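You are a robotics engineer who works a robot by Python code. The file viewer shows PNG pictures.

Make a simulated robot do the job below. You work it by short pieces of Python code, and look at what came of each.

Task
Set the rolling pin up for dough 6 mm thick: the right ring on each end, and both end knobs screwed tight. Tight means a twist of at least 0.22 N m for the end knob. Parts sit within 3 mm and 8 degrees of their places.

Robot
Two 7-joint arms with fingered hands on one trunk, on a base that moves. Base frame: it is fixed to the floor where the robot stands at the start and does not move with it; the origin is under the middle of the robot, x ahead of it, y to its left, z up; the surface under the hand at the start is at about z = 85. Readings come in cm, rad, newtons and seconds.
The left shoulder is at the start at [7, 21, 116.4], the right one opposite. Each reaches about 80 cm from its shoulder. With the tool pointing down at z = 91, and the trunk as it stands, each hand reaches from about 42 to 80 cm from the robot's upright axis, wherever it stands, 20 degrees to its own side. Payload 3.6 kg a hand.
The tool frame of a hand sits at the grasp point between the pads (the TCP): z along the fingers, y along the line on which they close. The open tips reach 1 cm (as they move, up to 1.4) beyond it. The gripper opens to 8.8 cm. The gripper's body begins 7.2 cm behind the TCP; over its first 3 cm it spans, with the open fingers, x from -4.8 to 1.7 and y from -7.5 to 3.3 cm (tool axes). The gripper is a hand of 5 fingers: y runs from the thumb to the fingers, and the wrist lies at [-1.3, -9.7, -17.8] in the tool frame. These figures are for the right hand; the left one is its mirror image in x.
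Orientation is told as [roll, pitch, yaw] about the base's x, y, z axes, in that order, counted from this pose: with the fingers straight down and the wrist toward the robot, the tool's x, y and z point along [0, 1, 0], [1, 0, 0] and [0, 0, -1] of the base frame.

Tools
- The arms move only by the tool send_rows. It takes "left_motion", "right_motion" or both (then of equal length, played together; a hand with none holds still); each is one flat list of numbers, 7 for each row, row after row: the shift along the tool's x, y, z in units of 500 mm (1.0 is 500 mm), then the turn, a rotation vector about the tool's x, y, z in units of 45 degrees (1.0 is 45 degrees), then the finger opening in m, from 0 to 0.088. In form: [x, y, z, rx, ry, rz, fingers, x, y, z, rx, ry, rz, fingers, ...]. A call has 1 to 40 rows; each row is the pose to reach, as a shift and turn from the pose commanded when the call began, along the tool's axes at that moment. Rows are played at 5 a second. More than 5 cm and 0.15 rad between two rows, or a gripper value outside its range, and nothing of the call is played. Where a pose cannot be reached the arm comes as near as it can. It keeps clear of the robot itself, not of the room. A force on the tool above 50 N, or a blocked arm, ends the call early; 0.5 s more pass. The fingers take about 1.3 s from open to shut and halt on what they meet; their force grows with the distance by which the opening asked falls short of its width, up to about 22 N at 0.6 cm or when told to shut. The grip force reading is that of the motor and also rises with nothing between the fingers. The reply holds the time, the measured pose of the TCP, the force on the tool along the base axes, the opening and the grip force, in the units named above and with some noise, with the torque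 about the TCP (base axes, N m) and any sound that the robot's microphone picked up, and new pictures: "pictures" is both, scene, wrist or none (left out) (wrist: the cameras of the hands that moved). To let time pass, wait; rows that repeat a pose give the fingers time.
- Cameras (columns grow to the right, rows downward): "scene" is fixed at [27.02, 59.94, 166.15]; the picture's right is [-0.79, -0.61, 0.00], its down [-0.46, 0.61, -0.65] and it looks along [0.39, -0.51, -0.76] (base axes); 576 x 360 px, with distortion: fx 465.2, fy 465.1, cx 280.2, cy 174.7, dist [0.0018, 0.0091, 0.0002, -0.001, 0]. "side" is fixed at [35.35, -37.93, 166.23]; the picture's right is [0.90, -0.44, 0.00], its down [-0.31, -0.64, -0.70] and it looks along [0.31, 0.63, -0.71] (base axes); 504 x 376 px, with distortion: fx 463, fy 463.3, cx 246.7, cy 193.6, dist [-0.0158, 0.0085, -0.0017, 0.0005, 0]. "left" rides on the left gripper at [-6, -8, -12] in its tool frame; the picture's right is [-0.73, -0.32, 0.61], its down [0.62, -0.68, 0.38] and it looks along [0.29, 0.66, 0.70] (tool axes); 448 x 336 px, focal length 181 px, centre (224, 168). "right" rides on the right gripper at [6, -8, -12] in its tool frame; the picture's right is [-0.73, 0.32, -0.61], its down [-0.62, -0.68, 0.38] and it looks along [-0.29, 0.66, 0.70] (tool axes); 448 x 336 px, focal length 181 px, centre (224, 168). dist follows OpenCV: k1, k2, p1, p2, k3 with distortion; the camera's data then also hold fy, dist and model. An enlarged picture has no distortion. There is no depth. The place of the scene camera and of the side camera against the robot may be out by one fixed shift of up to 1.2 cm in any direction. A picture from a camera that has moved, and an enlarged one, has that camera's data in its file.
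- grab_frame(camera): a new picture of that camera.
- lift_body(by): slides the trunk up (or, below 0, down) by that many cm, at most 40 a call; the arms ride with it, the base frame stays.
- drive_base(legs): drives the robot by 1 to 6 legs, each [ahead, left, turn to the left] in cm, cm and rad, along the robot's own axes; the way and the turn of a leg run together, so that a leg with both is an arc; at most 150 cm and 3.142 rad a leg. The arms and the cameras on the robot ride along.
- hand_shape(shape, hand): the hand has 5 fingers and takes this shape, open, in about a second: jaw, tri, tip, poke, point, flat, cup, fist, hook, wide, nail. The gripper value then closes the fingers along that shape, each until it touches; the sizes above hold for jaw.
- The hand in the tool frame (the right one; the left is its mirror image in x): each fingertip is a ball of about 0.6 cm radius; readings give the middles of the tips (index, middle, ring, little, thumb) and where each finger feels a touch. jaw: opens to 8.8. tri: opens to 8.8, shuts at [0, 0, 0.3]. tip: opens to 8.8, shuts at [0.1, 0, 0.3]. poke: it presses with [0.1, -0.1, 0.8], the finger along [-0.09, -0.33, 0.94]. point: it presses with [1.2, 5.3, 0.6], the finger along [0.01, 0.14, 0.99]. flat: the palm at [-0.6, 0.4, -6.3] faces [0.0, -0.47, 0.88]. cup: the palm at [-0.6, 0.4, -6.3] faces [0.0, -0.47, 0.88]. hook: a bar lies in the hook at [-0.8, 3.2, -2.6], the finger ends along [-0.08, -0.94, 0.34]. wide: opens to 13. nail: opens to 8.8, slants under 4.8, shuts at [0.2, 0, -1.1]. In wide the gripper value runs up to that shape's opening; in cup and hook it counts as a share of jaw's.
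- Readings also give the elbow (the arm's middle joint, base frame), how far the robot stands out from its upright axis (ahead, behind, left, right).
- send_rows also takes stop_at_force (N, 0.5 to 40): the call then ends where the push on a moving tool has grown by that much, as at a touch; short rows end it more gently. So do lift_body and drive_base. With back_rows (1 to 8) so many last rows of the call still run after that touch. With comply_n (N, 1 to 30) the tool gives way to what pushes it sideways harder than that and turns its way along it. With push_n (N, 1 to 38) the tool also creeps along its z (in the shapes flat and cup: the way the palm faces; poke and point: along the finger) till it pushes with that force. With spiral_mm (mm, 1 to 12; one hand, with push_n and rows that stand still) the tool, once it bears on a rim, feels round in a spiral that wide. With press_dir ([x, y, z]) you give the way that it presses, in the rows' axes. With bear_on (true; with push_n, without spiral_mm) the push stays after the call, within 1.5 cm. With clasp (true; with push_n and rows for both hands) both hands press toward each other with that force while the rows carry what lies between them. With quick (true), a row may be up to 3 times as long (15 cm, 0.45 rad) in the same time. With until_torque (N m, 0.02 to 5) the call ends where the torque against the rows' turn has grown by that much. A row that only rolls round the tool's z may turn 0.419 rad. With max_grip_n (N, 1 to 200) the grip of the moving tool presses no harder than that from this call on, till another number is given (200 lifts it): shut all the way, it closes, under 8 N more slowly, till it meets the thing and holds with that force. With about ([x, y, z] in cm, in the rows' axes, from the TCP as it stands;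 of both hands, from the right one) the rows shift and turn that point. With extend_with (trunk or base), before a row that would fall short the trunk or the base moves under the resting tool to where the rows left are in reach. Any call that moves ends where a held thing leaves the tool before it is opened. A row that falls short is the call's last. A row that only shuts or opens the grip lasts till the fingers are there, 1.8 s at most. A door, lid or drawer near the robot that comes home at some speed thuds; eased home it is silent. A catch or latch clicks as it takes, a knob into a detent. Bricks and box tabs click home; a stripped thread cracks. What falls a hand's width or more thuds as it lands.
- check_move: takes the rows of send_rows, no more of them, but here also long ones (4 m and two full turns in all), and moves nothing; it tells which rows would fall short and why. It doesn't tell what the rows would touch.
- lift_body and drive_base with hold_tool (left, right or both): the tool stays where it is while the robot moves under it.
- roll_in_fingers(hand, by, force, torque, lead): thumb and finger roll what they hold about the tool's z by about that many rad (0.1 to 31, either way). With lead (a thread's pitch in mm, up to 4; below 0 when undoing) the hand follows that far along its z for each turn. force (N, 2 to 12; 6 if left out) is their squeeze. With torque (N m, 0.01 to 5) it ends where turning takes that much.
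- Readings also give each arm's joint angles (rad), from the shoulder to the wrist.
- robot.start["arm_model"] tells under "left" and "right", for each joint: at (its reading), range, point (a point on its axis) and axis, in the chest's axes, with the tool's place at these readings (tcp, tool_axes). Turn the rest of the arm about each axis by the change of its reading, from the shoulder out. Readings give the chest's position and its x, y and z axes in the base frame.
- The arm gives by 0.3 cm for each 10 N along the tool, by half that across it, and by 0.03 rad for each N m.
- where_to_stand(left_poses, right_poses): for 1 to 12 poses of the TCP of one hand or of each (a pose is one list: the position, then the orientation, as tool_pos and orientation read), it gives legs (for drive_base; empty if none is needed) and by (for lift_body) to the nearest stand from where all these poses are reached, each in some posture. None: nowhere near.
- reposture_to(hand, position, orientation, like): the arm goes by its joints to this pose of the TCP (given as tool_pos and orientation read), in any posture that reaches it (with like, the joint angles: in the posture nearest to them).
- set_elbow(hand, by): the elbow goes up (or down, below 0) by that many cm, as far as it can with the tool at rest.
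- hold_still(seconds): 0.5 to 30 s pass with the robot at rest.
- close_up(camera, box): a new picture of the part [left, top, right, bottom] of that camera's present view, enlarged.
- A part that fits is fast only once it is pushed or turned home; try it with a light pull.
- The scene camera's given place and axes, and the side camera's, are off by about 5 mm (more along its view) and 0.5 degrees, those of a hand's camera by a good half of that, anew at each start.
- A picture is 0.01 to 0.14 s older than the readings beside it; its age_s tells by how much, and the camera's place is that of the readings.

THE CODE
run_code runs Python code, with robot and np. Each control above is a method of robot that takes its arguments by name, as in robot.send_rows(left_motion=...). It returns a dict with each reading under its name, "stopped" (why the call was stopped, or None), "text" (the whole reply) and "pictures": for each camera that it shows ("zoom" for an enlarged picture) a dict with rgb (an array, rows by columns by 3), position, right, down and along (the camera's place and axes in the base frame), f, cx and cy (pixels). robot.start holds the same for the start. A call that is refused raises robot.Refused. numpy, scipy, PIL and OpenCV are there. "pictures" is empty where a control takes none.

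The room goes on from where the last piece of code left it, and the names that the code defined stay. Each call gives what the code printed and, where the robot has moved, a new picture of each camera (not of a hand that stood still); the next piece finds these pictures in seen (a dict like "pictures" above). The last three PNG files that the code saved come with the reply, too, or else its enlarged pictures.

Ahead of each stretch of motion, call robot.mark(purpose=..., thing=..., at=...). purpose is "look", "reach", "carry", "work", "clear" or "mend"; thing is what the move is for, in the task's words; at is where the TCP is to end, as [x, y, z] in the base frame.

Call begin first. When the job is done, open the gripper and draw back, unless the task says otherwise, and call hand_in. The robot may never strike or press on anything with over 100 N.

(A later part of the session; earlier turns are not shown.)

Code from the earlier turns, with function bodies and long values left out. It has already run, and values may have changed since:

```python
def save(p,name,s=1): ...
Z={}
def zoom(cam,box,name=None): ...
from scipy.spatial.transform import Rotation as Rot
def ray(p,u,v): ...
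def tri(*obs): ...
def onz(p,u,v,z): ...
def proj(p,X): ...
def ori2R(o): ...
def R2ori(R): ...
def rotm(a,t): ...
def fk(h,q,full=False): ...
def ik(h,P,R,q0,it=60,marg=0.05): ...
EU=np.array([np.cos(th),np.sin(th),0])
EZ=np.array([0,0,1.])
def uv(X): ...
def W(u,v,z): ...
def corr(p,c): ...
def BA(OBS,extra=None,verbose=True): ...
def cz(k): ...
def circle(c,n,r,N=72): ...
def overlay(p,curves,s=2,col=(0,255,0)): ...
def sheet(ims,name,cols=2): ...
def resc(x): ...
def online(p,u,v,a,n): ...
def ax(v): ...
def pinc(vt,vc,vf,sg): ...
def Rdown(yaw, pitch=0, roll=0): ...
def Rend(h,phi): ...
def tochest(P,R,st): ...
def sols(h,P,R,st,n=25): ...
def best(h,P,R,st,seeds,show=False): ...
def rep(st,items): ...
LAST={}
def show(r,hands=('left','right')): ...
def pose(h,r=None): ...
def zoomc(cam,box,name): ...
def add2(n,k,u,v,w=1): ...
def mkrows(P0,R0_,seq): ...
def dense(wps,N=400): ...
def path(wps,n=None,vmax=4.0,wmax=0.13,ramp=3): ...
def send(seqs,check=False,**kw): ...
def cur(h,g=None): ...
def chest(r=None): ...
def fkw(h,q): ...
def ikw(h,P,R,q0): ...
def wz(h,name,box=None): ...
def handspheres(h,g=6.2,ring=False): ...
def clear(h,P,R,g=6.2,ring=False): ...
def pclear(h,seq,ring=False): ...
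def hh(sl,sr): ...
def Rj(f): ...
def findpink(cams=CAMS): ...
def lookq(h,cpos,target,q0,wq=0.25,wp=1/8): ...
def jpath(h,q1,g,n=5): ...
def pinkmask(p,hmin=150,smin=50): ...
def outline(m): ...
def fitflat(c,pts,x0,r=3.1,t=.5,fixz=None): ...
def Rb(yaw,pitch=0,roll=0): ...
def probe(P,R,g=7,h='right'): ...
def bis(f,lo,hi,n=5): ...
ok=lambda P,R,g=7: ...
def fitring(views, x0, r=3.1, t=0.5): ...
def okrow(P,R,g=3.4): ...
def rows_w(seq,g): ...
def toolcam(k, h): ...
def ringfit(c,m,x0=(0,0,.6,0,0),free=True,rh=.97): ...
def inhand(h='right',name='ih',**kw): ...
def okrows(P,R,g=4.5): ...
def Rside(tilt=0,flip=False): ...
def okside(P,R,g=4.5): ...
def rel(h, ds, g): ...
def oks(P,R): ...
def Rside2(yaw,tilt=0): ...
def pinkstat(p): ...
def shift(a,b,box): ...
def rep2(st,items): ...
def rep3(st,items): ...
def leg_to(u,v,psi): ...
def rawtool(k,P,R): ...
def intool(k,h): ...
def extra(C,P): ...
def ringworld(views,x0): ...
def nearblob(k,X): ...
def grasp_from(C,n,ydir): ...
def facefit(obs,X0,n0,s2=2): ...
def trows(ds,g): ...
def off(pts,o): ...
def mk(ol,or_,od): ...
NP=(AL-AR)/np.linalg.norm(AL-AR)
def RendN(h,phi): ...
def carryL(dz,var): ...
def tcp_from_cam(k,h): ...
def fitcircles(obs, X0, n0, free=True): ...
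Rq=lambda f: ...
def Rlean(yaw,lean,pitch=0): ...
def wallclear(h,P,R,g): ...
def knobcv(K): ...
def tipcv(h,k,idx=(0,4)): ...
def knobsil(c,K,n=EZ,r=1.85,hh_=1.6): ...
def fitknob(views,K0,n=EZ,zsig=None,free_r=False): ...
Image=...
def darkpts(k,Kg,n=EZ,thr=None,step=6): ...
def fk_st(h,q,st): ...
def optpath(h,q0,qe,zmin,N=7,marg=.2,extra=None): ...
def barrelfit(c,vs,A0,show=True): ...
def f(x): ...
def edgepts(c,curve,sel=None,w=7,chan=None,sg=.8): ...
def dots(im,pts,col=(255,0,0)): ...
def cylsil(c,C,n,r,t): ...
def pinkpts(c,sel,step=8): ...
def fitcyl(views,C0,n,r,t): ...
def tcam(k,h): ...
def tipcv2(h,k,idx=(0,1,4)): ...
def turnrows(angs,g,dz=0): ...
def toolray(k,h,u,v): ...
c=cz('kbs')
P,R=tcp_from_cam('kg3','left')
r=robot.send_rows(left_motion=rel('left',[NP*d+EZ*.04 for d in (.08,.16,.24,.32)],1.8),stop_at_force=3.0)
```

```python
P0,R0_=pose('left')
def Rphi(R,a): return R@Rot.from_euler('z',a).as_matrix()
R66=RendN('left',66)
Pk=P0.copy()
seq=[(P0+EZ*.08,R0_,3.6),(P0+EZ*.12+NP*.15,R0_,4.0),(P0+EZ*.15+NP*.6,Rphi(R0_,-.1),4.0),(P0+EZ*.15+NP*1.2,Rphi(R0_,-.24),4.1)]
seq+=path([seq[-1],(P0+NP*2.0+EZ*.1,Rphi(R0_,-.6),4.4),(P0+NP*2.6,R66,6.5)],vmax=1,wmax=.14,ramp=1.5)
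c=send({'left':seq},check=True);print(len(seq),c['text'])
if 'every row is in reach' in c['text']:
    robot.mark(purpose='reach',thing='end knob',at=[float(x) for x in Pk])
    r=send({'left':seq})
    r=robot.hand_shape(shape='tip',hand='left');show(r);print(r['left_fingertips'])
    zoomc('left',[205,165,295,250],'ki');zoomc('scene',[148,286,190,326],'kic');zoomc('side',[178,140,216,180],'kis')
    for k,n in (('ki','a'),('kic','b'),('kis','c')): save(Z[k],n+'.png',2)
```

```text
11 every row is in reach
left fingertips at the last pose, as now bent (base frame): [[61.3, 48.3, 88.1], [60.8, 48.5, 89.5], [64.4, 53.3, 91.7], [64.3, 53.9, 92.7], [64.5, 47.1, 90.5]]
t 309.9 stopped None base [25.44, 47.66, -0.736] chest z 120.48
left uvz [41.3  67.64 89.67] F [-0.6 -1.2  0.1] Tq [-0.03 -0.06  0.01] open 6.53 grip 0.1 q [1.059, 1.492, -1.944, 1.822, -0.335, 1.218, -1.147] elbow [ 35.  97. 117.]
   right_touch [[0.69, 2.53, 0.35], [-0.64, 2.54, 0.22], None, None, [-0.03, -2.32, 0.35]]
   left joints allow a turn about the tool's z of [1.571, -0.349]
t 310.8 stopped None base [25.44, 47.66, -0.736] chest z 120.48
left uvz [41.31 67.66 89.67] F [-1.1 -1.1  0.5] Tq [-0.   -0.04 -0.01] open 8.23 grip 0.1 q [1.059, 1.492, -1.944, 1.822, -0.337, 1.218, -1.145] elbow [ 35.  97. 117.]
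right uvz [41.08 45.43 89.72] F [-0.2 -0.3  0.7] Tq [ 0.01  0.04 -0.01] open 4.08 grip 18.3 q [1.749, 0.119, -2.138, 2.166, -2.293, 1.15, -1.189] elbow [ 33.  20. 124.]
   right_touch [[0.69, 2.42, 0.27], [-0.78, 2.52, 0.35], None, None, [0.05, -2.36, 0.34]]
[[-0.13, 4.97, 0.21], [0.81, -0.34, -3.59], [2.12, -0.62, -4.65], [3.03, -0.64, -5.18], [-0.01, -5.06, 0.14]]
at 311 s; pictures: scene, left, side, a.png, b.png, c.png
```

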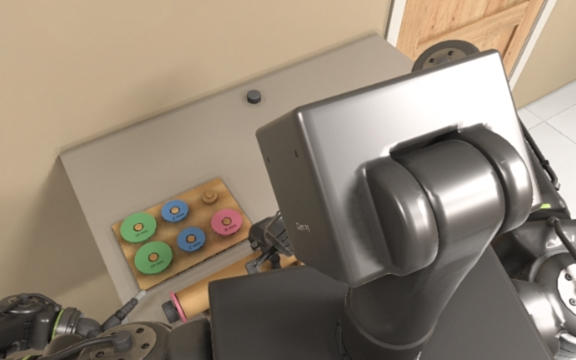

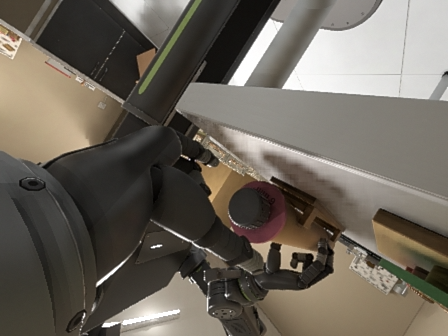

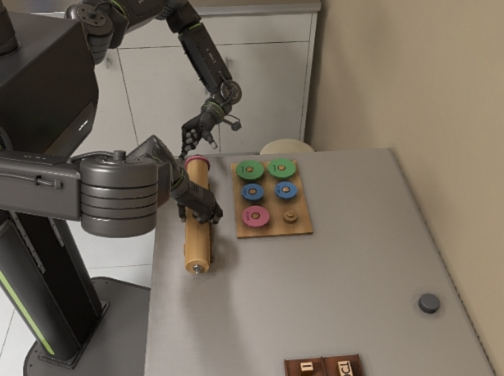

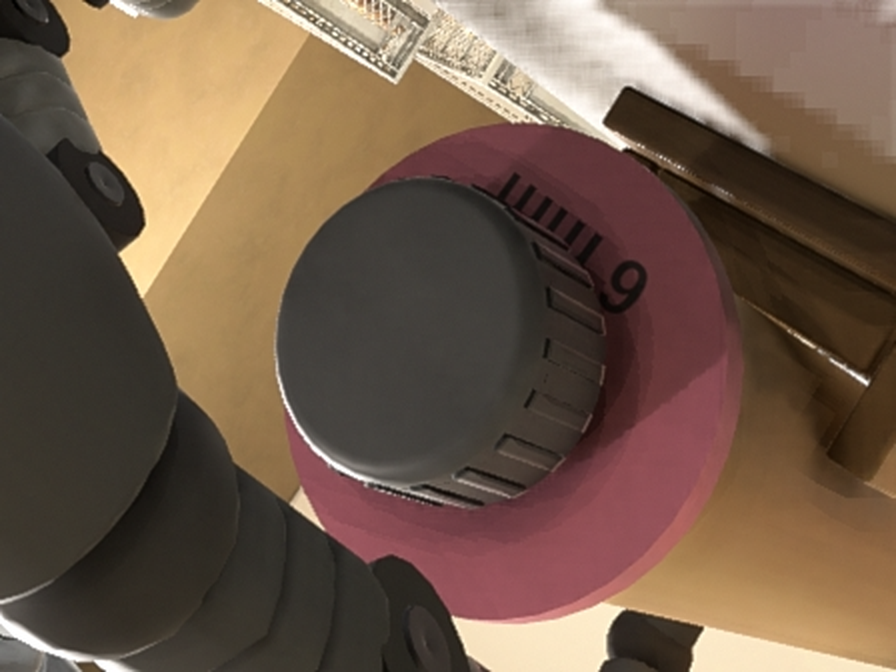

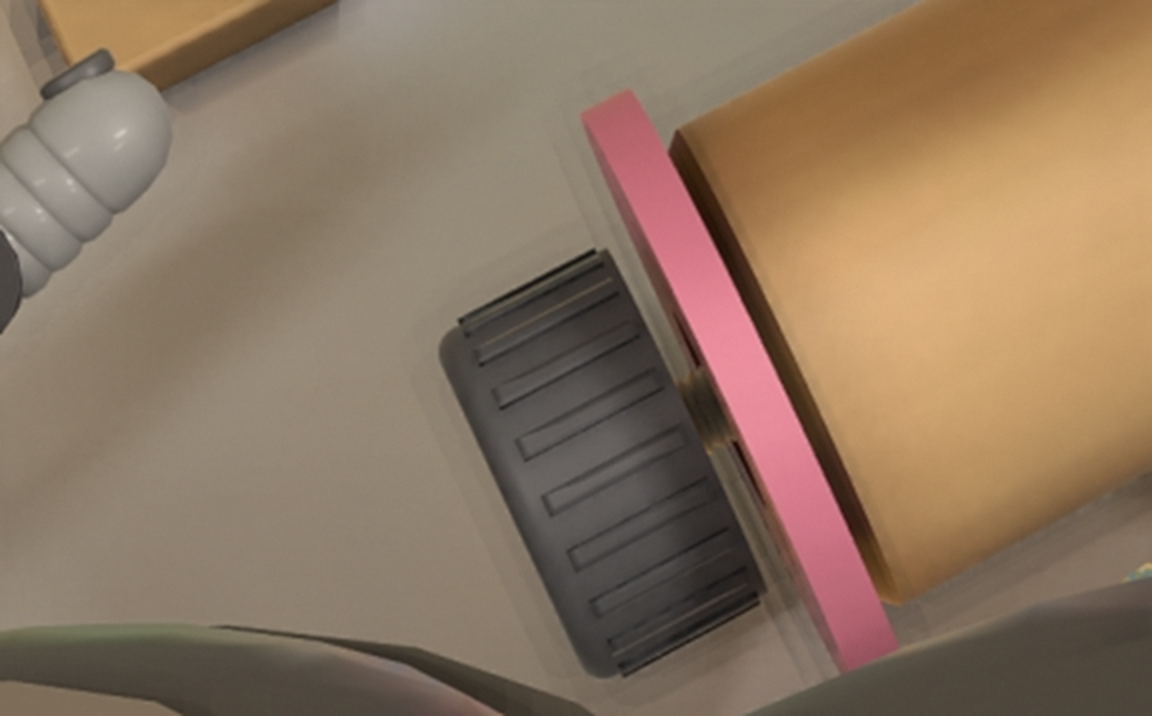

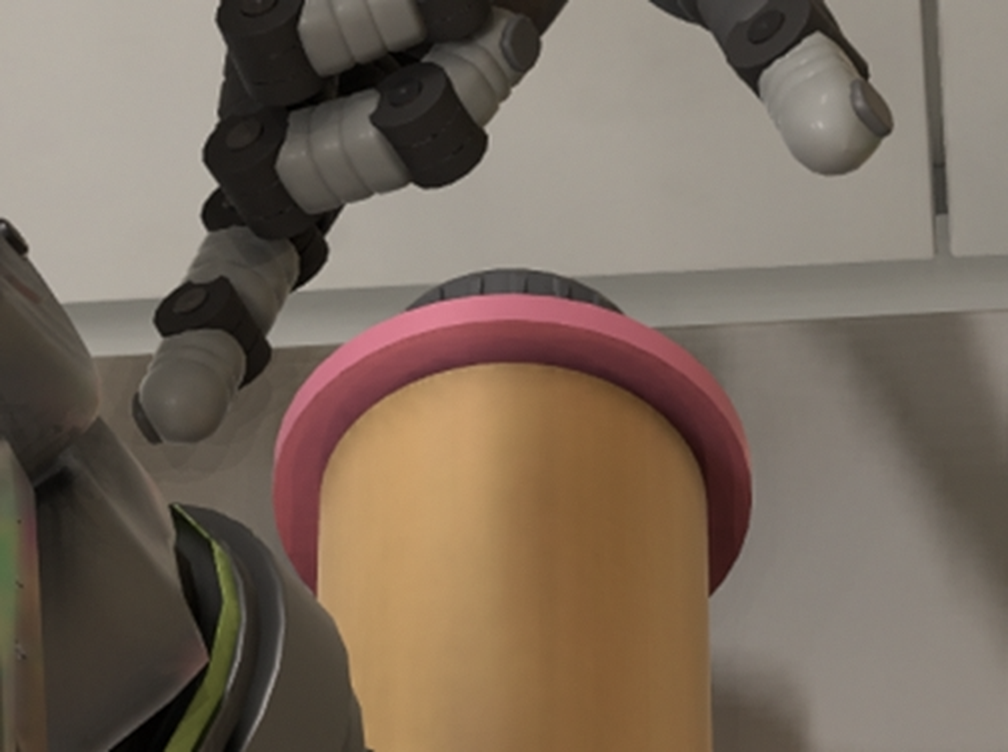

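```python
def silpts(c,K,n,sel=None,w=10):
    H=knobsil(c,K,n)[:,0]
    # resample the hull evenly
    H=np.r_[H,H[:1]];s=np.r_[0,np.cumsum(np.linalg.norm(np.diff(H,axis=0),axis=1))];t=np.linspace(0,s[-1],70,endpoint=False)
    H=np.c_[np.interp(t,s,H[:,0]),np.interp(t,s,H[:,1])]
    return edgepts(c,np.array([c['position']+ray(c,u,v)[1]*15 for u,v in H]),sel,w=w)
def measknob(k,h,K,n,sel=None):
    c=cz(k);P,R=tcp_from_cam(k,h)
    for w in(12,5):
        pk=silpts(c,K,n,sel,w);K=fitknob([(c,pk)],K,n)
    print('knob top in tool',R.T@(K-P));return K,dots(overlay(c,[circle(K-n*.07,n,1.72),circle(K-n*1.6,n,1.85)]),pk)
zoomc('left',[205,165,295,250],'ki')
Kq,im=measknob('ki','left',W(41.25,65.35,89.4),NP);im.save('a.png')
c=cz('ki');Cq=Kq-NP*1.95
for it in range(2):
    pp=edgepts(c,circle(Cq,NP,3.1,90),lambda x,y:(x>400 and y<140) or (y>500 and x>460) or (x<380 and y>470 and y<540),w=6)
    Cq,nr,e=fitcircles([(c,3.1,0,pp)],Cq,NP,free=False)
print('ring',uv(Cq),e,'tcp',uv(tcp_from_cam('ki','left')[0]))
```

```text
knob [41.211 65.355 89.384] r,h [1.839 1.605] rms 0.078
knob [41.12  65.242 89.41 ] r,h [1.846 1.603] rms 0.041
knob top in tool [-0.116  0.095  2.406]
ring [41.244 63.502 89.351] 0.055 tcp [41.174 67.648 89.556]
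at 311 s; pictures: a.png
```

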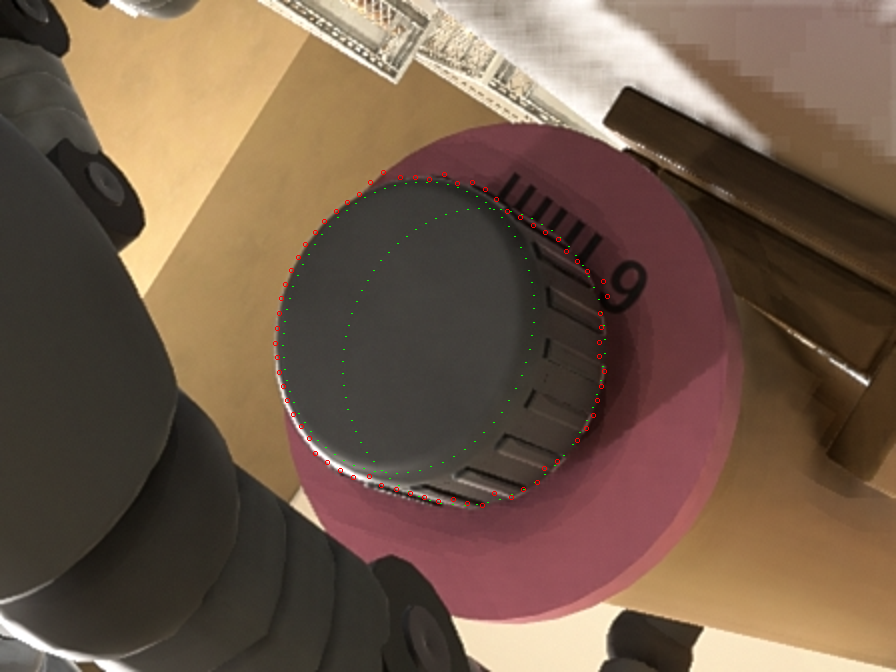

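```python
dl=EU*.05-EZ*.18
rows=[]
for f,g in zip((.12,.38,.66,.88,1,1),(7.2,6.0,5.0,4.6,4.4,4.4)): rows+=rel('left',[dl*min(1,2*f)-NP*2.58*f],g)
r=robot.send_rows(left_motion=rows);show(r);print(r['left_fingertips'])
zoomc('left',[200,160,285,245],'kj');zoomc('scene',[150,286,190,326],'kjc')
Kq,im=measknob('kj','left',W(41.22,65.38,89.4),NP,lambda x,y:not(x<480 and y>400));im.save('a.png');print(uv(tcp_from_cam('kj','left')[0]))
save(Z['kjc'],'b.png',2)
```

```text
t 312.6 stopped None base [25.44, 47.66, -0.736] chest z 120.48
left uvz [41.26 64.93 89.61] F [ 0.3 -0.1  0.8] Tq [-0.01  0.01 -0.02] open 4.27 grip 0.0 q [1.056, 1.447, -1.929, 1.857, -0.33, 1.148, -1.112] elbow [ 36.  97. 117.]
right uvz [41.08 45.43 89.72] F [ 0.1 -0.4 -0.2] Tq [0.02 0.01 0.05] open 4.08 grip 18.3 q [1.749, 0.117, -2.138, 2.166, -2.293, 1.15, -1.187] elbow [ 33.  20. 124.]
   right_touch [[0.7, 2.55, 0.29], [-0.76, 2.59, 0.32], None, None, [-0.01, -2.49, 0.31]]
   left joints allow a turn about the tool's z of [1.396, -0.349]
[[0.03, 2.65, 0.26], [0.67, -0.31, -3.95], [2.08, -0.64, -4.6], [3.03, -0.64, -5.18], [0.0, -2.9, 0.23]]
knob [41.313 65.594 89.395] r,h [1.84  1.603] rms 0.099
knob [41.218 65.534 89.426] r,h [1.848 1.601] rms 0.043
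knob top in tool [-0.075 -0.088 -0.471]
[41.103 65.064 89.459]
at 313 s; pictures: scene, left, side, a.png, b.png
```

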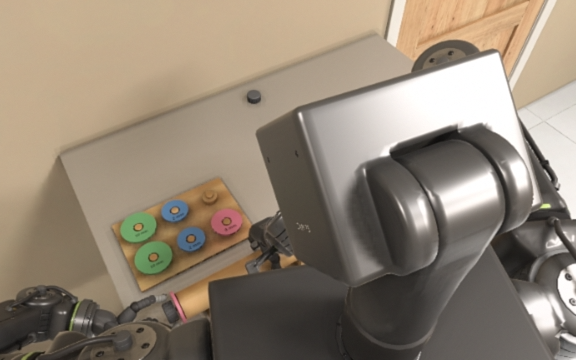

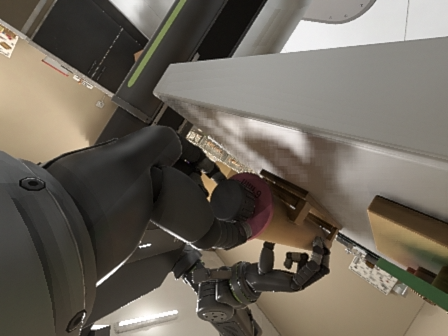

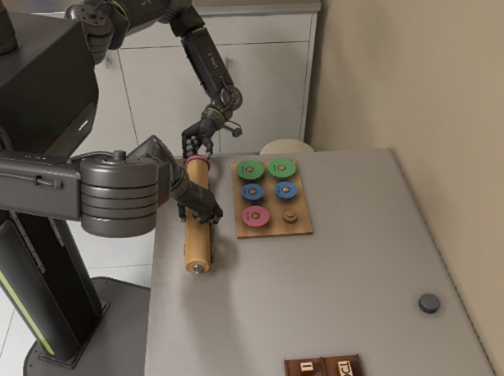

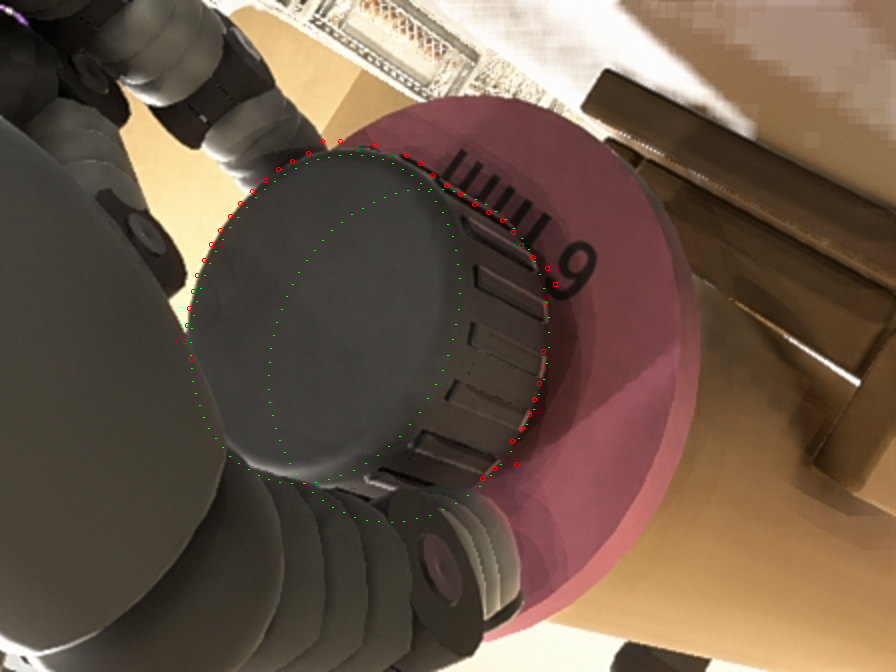

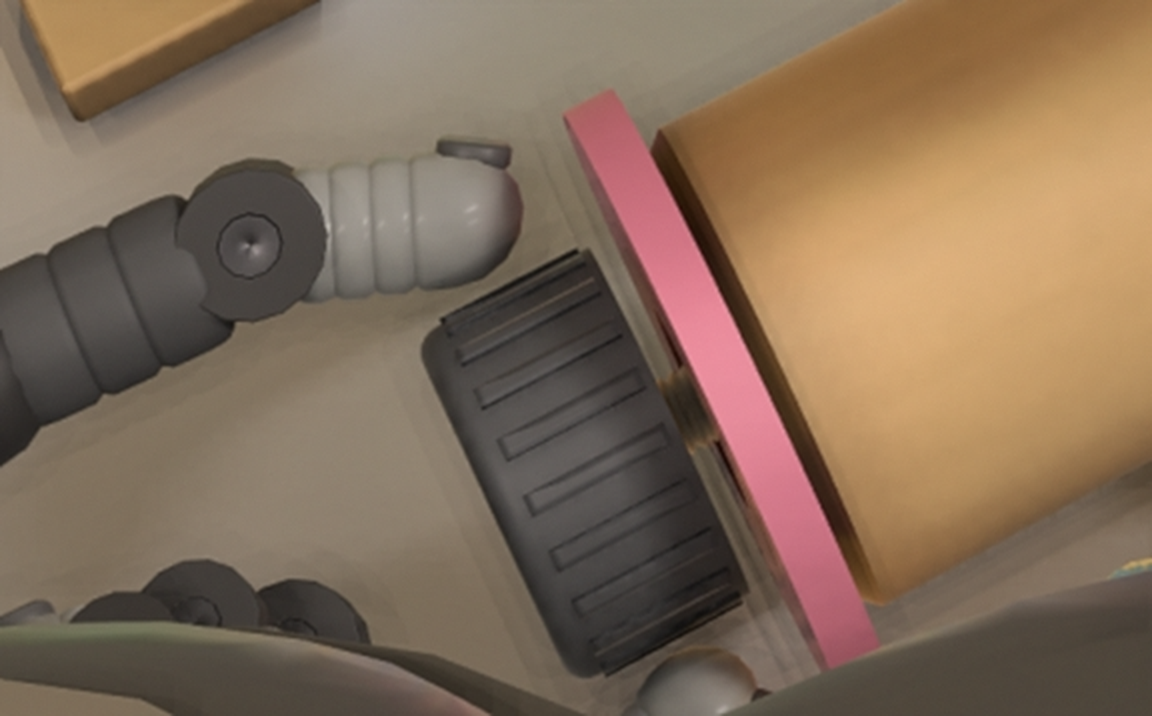

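```python
robot.mark(purpose='work',thing='end knob',at=[float(x) for x in pose('left')[0]-NP*.35])
r=robot.roll_in_fingers(hand='left',by=6.3,force=6,lead=1.25);show(r);print(r['text'][:400])
zoomc('left',[200,160,285,245],'kl');zoomc('scene',[150,286,190,326],'klc');print(uv(tcp_from_cam('kl','left')[0]))
save(Z['kl'],'a.png',2);save(Z['klc'],'b.png',2)
```

```text
t 341.4 stopped None base [25.44, 47.66, -0.736] chest z 120.48
left uvz [41.26 64.89 89.57] F [0.4 0.1 0.5] Tq [-0.03 -0.   -0.01] open 3.96 grip 0.0 q [1.054, 1.445, -1.929, 1.855, -0.33, 1.147, -1.114] elbow [ 36.  97. 117.]
right uvz [41.09 45.43 89.73] F [0.1 1.4 0.5] Tq [0.02 0.01 0.02] open 4.11 grip 17.0 q [1.749, 0.117, -2.138, 2.166, -2.293, 1.152, -1.187] elbow [ 33.  20. 124.]
   left_mean force [-0.33, -0.09, -0.13]
   right_mean force [0.1, 0.94, 0.06]
   right_touch [[0.77, 2.51, 0.36], [-0.81, 2.53, 0.28], None, None, [0.0, -2.45, 0.37]]
   fingers rolled 6.301
   strokes 13
time_s: 341.4
left_tool_pos: [61.93, 45.58, 89.57]
left_orientation: [1.571, 0.419, 2.767]
left_contact_force: [0.4, -0.1, 0.5]
left_mean force: [-0.33, -0.09, -0.13]
left_wrist_torque: [-0.03, 0.01, -0.01]
left_opening: 3.96
left_grip_force: 0.0
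left_shape: tip
left_fingertips: [[0.07, 2.57, 0.3], [0.68, -0.22, -4.37], [2.14, -0.61, -4.88], [3.08, -0.66, -5.51], [-0.06, -2.8, 0.32]]
left_joint an
[41.098 65.027 89.41 ]
at 341 s; pictures: scene, left, side, a.png, b.png
```

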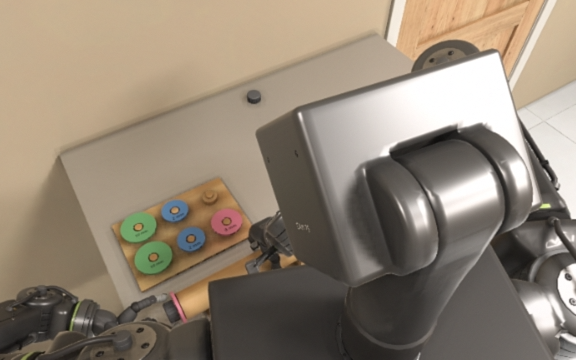

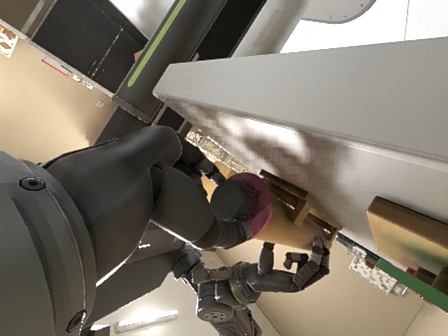

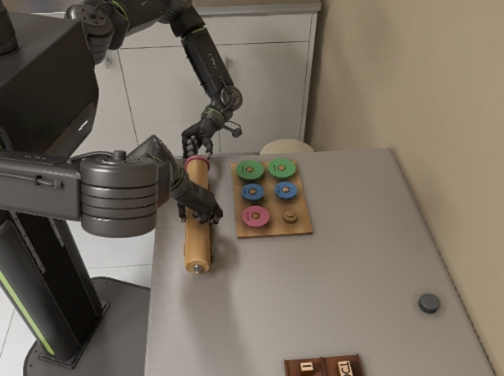

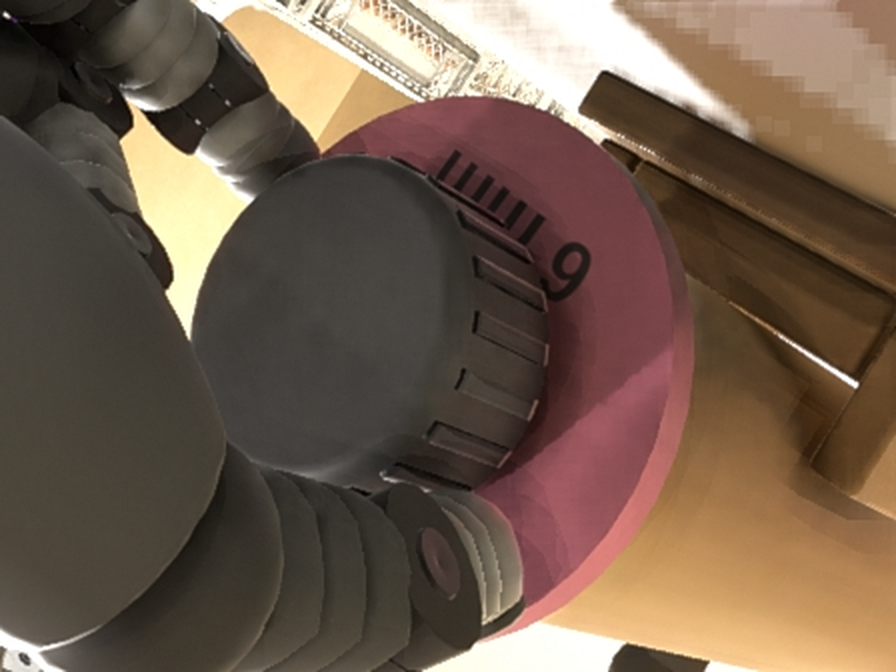

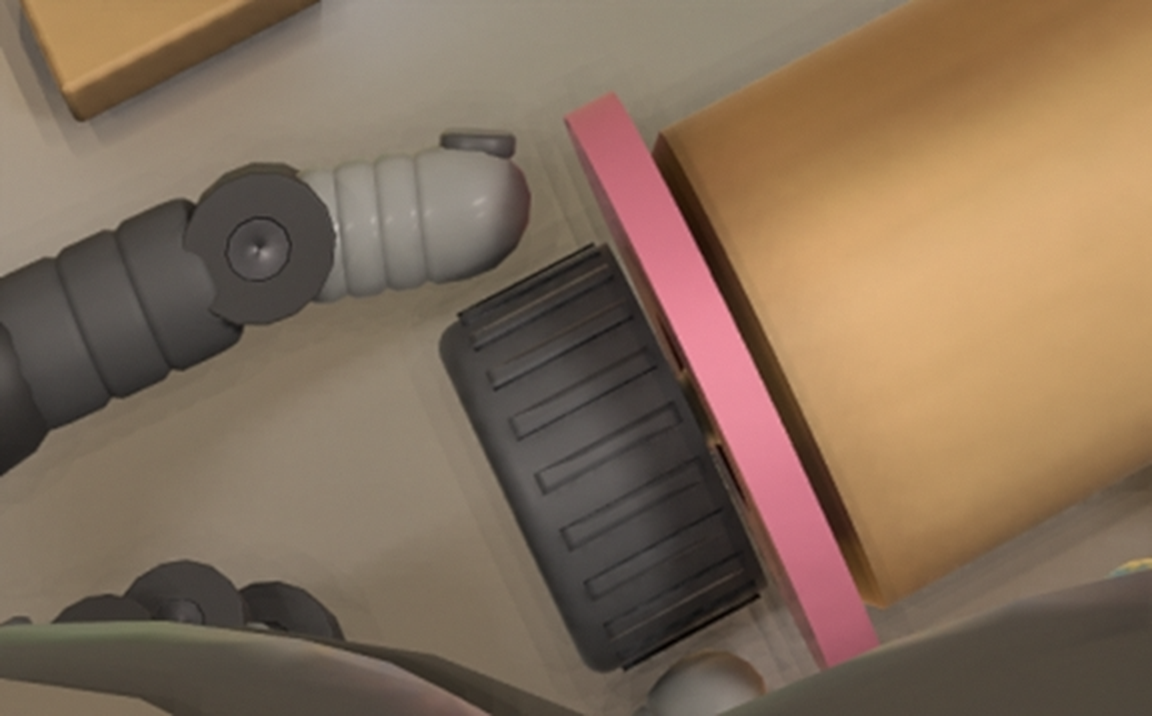

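```python
r=robot.roll_in_fingers(hand='left',by=8,force=8,lead=1.8,torque=.07);show(r)
zoomc('left',[200,160,285,245],'km');zoomc('scene',[150,286,190,326],'kmc');print(uv(tcp_from_cam('km','left')[0]))
save(Z['km'],'a.png',2);save(Z['kmc'],'b.png',2)
```

```text
t 368.2 stopped the twist at the wrist rose to the torque asked for base [25.44, 47.66, -0.736] chest z 120.48
left uvz [41.25 64.59 89.46] F [ 0.1  0.1 -0.9] Tq [ 0.03 -0.02  0.02] open 3.02 grip 0.0 q [1.054, 1.442, -1.927, 1.861, -0.33, 1.14, -1.11] elbow [ 36.  97. 116.]
right uvz [41.13 45.37 89.75] F [0.5 0.1 0.6] Tq [0.02 0.01 0.04] open 4.11 grip 18.1 q [1.749, 0.117, -2.138, 2.166, -2.293, 1.152, -1.187] elbow [ 33.  20. 124.]
   left_mean force [-0.23, -0.8, -0.03]
   right_mean force [0.62, 0.68, 0.13]
   right_touch [[0.7, 2.51, 0.37], [-0.81, 2.53, 0.31], None, None, [-0.02, -2.29, 0.26]]
   fingers rolled 7.487
   strokes 12
[41.145 64.614 89.422]
at 368 s; pictures: scene, left, side, a.png, b.png
```

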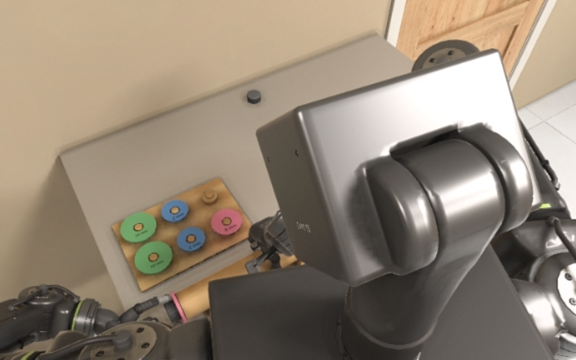

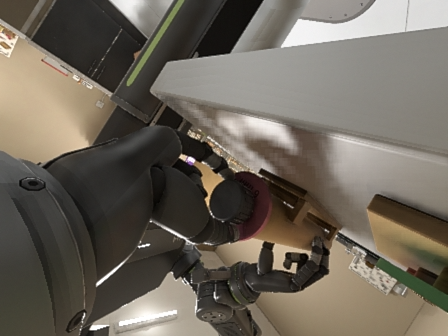

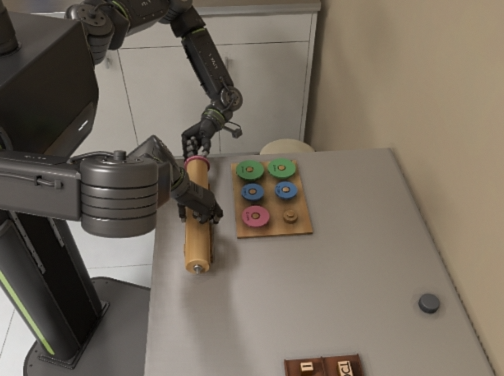

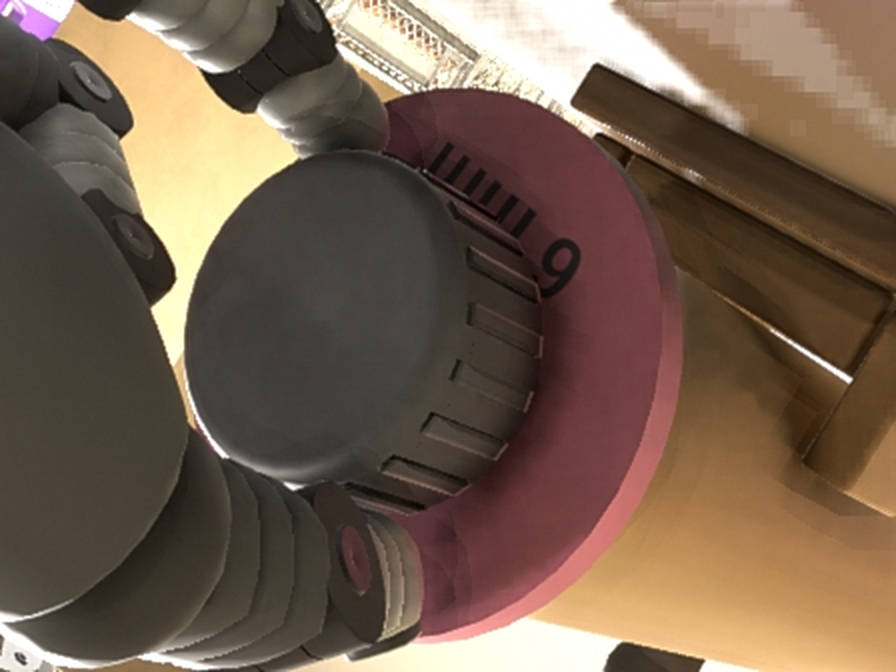

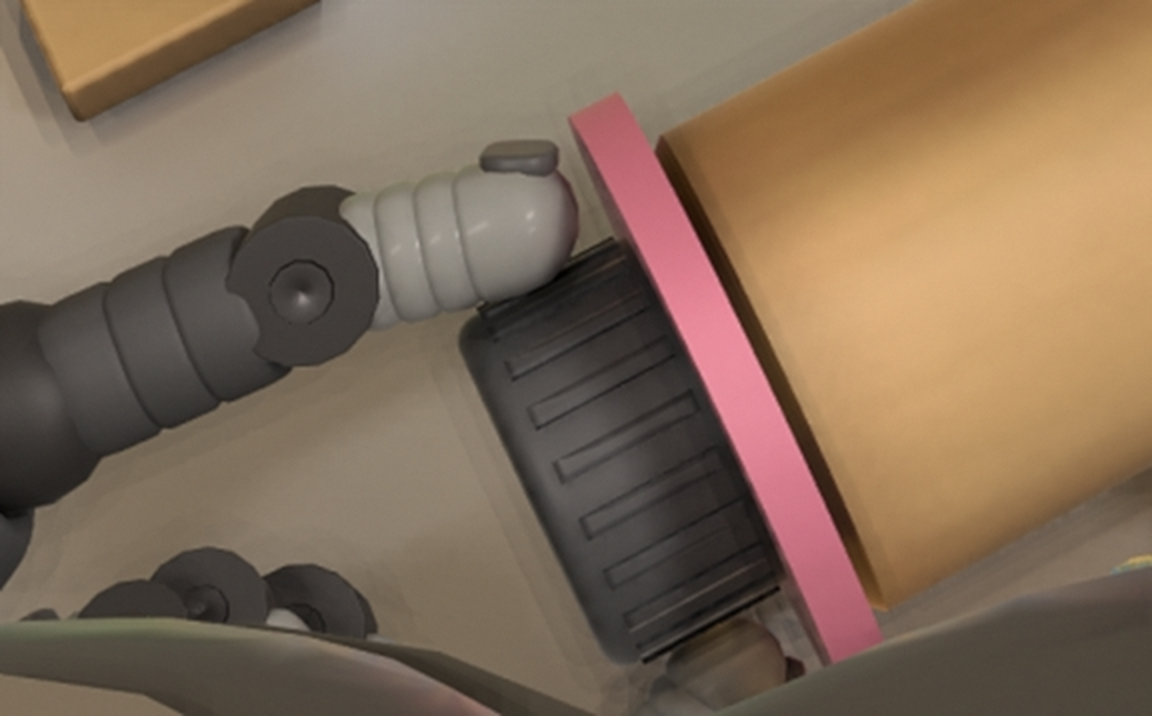

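```python
print(LAST['r']['left_fingertips'])
a=-.16
rows=turnrows([1e-6,a*.5,a,a],4.2)
rows+=[0,0,0,0,0,a/(np.pi/4),.034]+[0,0,0,0,0,a/(np.pi/4),.02]*3
rr=trows([[0,0,0]]*8,2.8)
print(robot.check_move(left_motion=rows)['text'])
r=robot.send_rows(left_motion=rows,right_motion=rr,max_grip_n=200);show(r);print(r['left_fingertips'])
zoomc('left',[200,160,285,245],'kn');zoomc('scene',[150,286,190,326],'knc');print(uv(tcp_from_cam('kn','left')[0]))
save(Z['kn'],'a.png',2);save(Z['knc'],'b.png',2)
```

```text
[[-0.79, 2.27, 0.43], [0.66, -0.33, -4.37], [2.12, -0.54, -4.95], [3.08, -0.66, -5.51], [0.85, -2.37, 0.34]]
every row is in reach
left fingertips at the last pose, as now bent (base frame): [[59.6, 45.7, 88.3], [63.4, 49.1, 90.2], [63.6, 49.9, 91.6], [63.6, 50.4, 92.6], [63.8, 44.2, 90.6]]
t 370.9 stopped None base [25.44, 47.66, -0.736] chest z 120.48
left uvz [41.23 64.55 89.41] F [ 0.9 -0.8  0.2] Tq [-0.   -0.05  0.02] open 2.65 grip 21.6 q [1.035, 1.396, -1.932, 1.799, -0.264, 1.23, -1.035] elbow [ 37.  96. 115.]
right uvz [41.11 45.38 89.73] F [ 0.1 -0.5 -0.1] Tq [0.03 0.06 0.  ] open 3.93 grip 22.0 q [1.749, 0.117, -2.138, 2.166, -2.292, 1.152, -1.189] elbow [ 33.  20. 124.]
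   left_mean force [0.0, -0.29, 0.19]
   left_touch [[0.11, 1.67, 0.26], None, None, None, [0.02, -1.79, 0.2]]
   right_mean force [0.29, 0.36, 0.25]
   right_touch [[0.78, 2.47, 0.31], [-0.79, 2.49, 0.35], None, None, [0.04, -2.3, 0.28]]
   left joints allow a turn about the tool's z of [1.571, -0.175]
   right joints allow a turn about the tool's z of [1.396, -1.222]
[[0.12, 2.13, 0.31], [0.74, -0.26, -4.74], [2.14, -0.61, -5.3], [3.02, -0.51, -5.72], [0.02, -2.05, 0.17]]
[41.203 64.716 89.293]
at 371 s; pictures: scene, left, side, a.png, b.png
```

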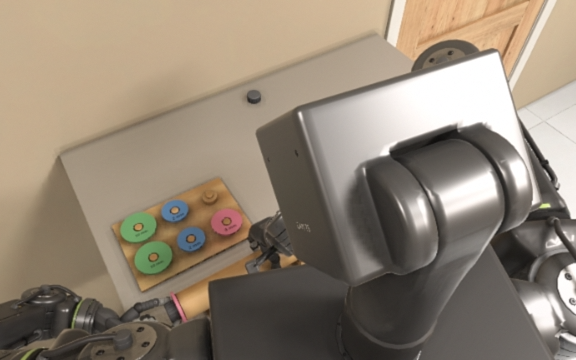

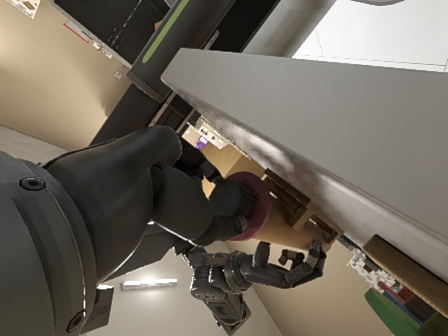

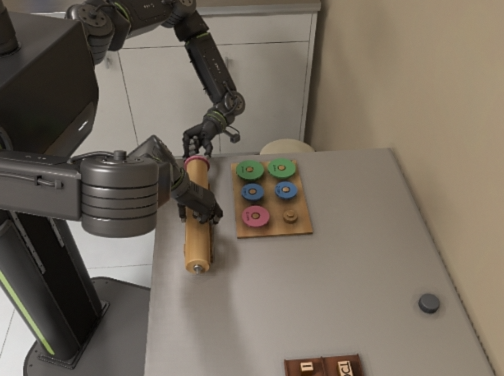

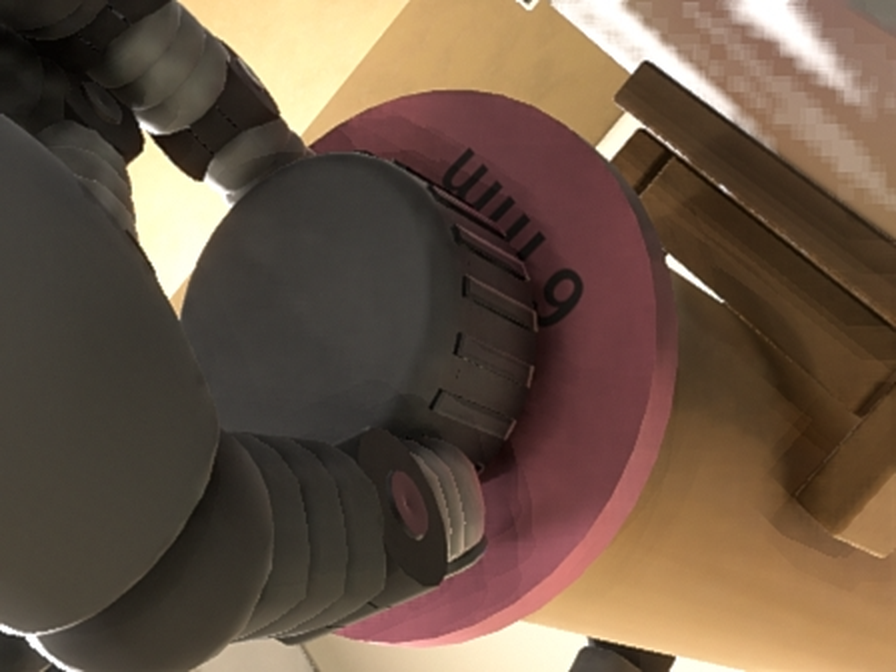

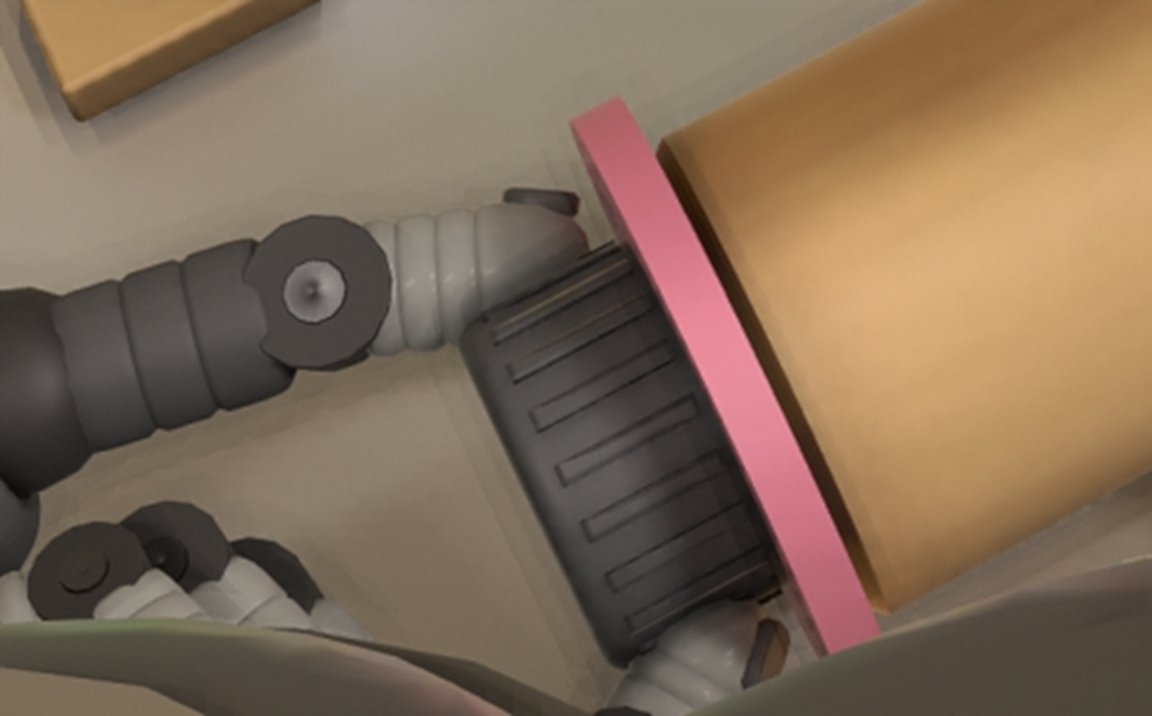

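```python
angs=list(np.arange(1,18)*.04)
r=robot.send_rows(left_motion=turnrows(angs,2.0),until_torque=.34);show(r);print(r['left_fingertips'],r['right_fingertips'])
P,R=pose('left');print('phi',np.degrees(np.arctan2(-uv(R[:,1])[0],-R[2,1])))
zoomc('left',[200,160,285,245],'ko');zoomc('scene',[150,286,190,326],'koc');print(uv(tcp_from_cam('ko','left')[0]))
save(Z['ko'],'a.png',2);save(Z['koc'],'b.png',2)
```

```text
t 376.5 stopped None base [25.44, 47.66, -0.736] chest z 120.48
left uvz [41.24 64.56 89.47] F [ 0.1  0.3 -0.1] Tq [ 0.03  0.29 -0.02] open 2.55 grip 21.3 q [1.025, 1.583, -1.871, 2.061, -0.531, 0.808, -1.368] elbow [ 33.  99. 118.]
right uvz [41.14 45.39 89.73] F [ 1.   0.3 -0.3] Tq [-0.02 -0.3  -0.05] open 3.8 grip 22.4 q [1.747, 0.115, -2.14, 2.169, -2.306, 1.159, -1.176] elbow [ 33.  20. 124.]
   left_touch [[0.14, 1.83, 0.29], None, None, None, [-0.1, -1.73, 0.21]]
   right_touch [[0.7, 2.5, 0.26], [-0.6, 2.44, 0.26], None, None, [0.09, -2.47, 0.33]]
   left joints allow a turn about the tool's z of [0.873, -0.873]
[[0.12, 2.13, 0.31], [0.72, -0.2, -4.85], [2.09, -0.44, -5.48], [3.08, -0.49, -5.92], [-0.09, -2.0, 0.19]] [[0.61, 2.79, 0.27], [-0.45, 2.79, 0.22], [-2.04, -0.39, -5.46], [-3.12, -0.42, -5.85], [-0.04, -2.78, 0.36]]
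phi 36.82850405084185
[41.141 64.655 89.488]
at 376 s; pictures: scene, left, side, a.png, b.png
```

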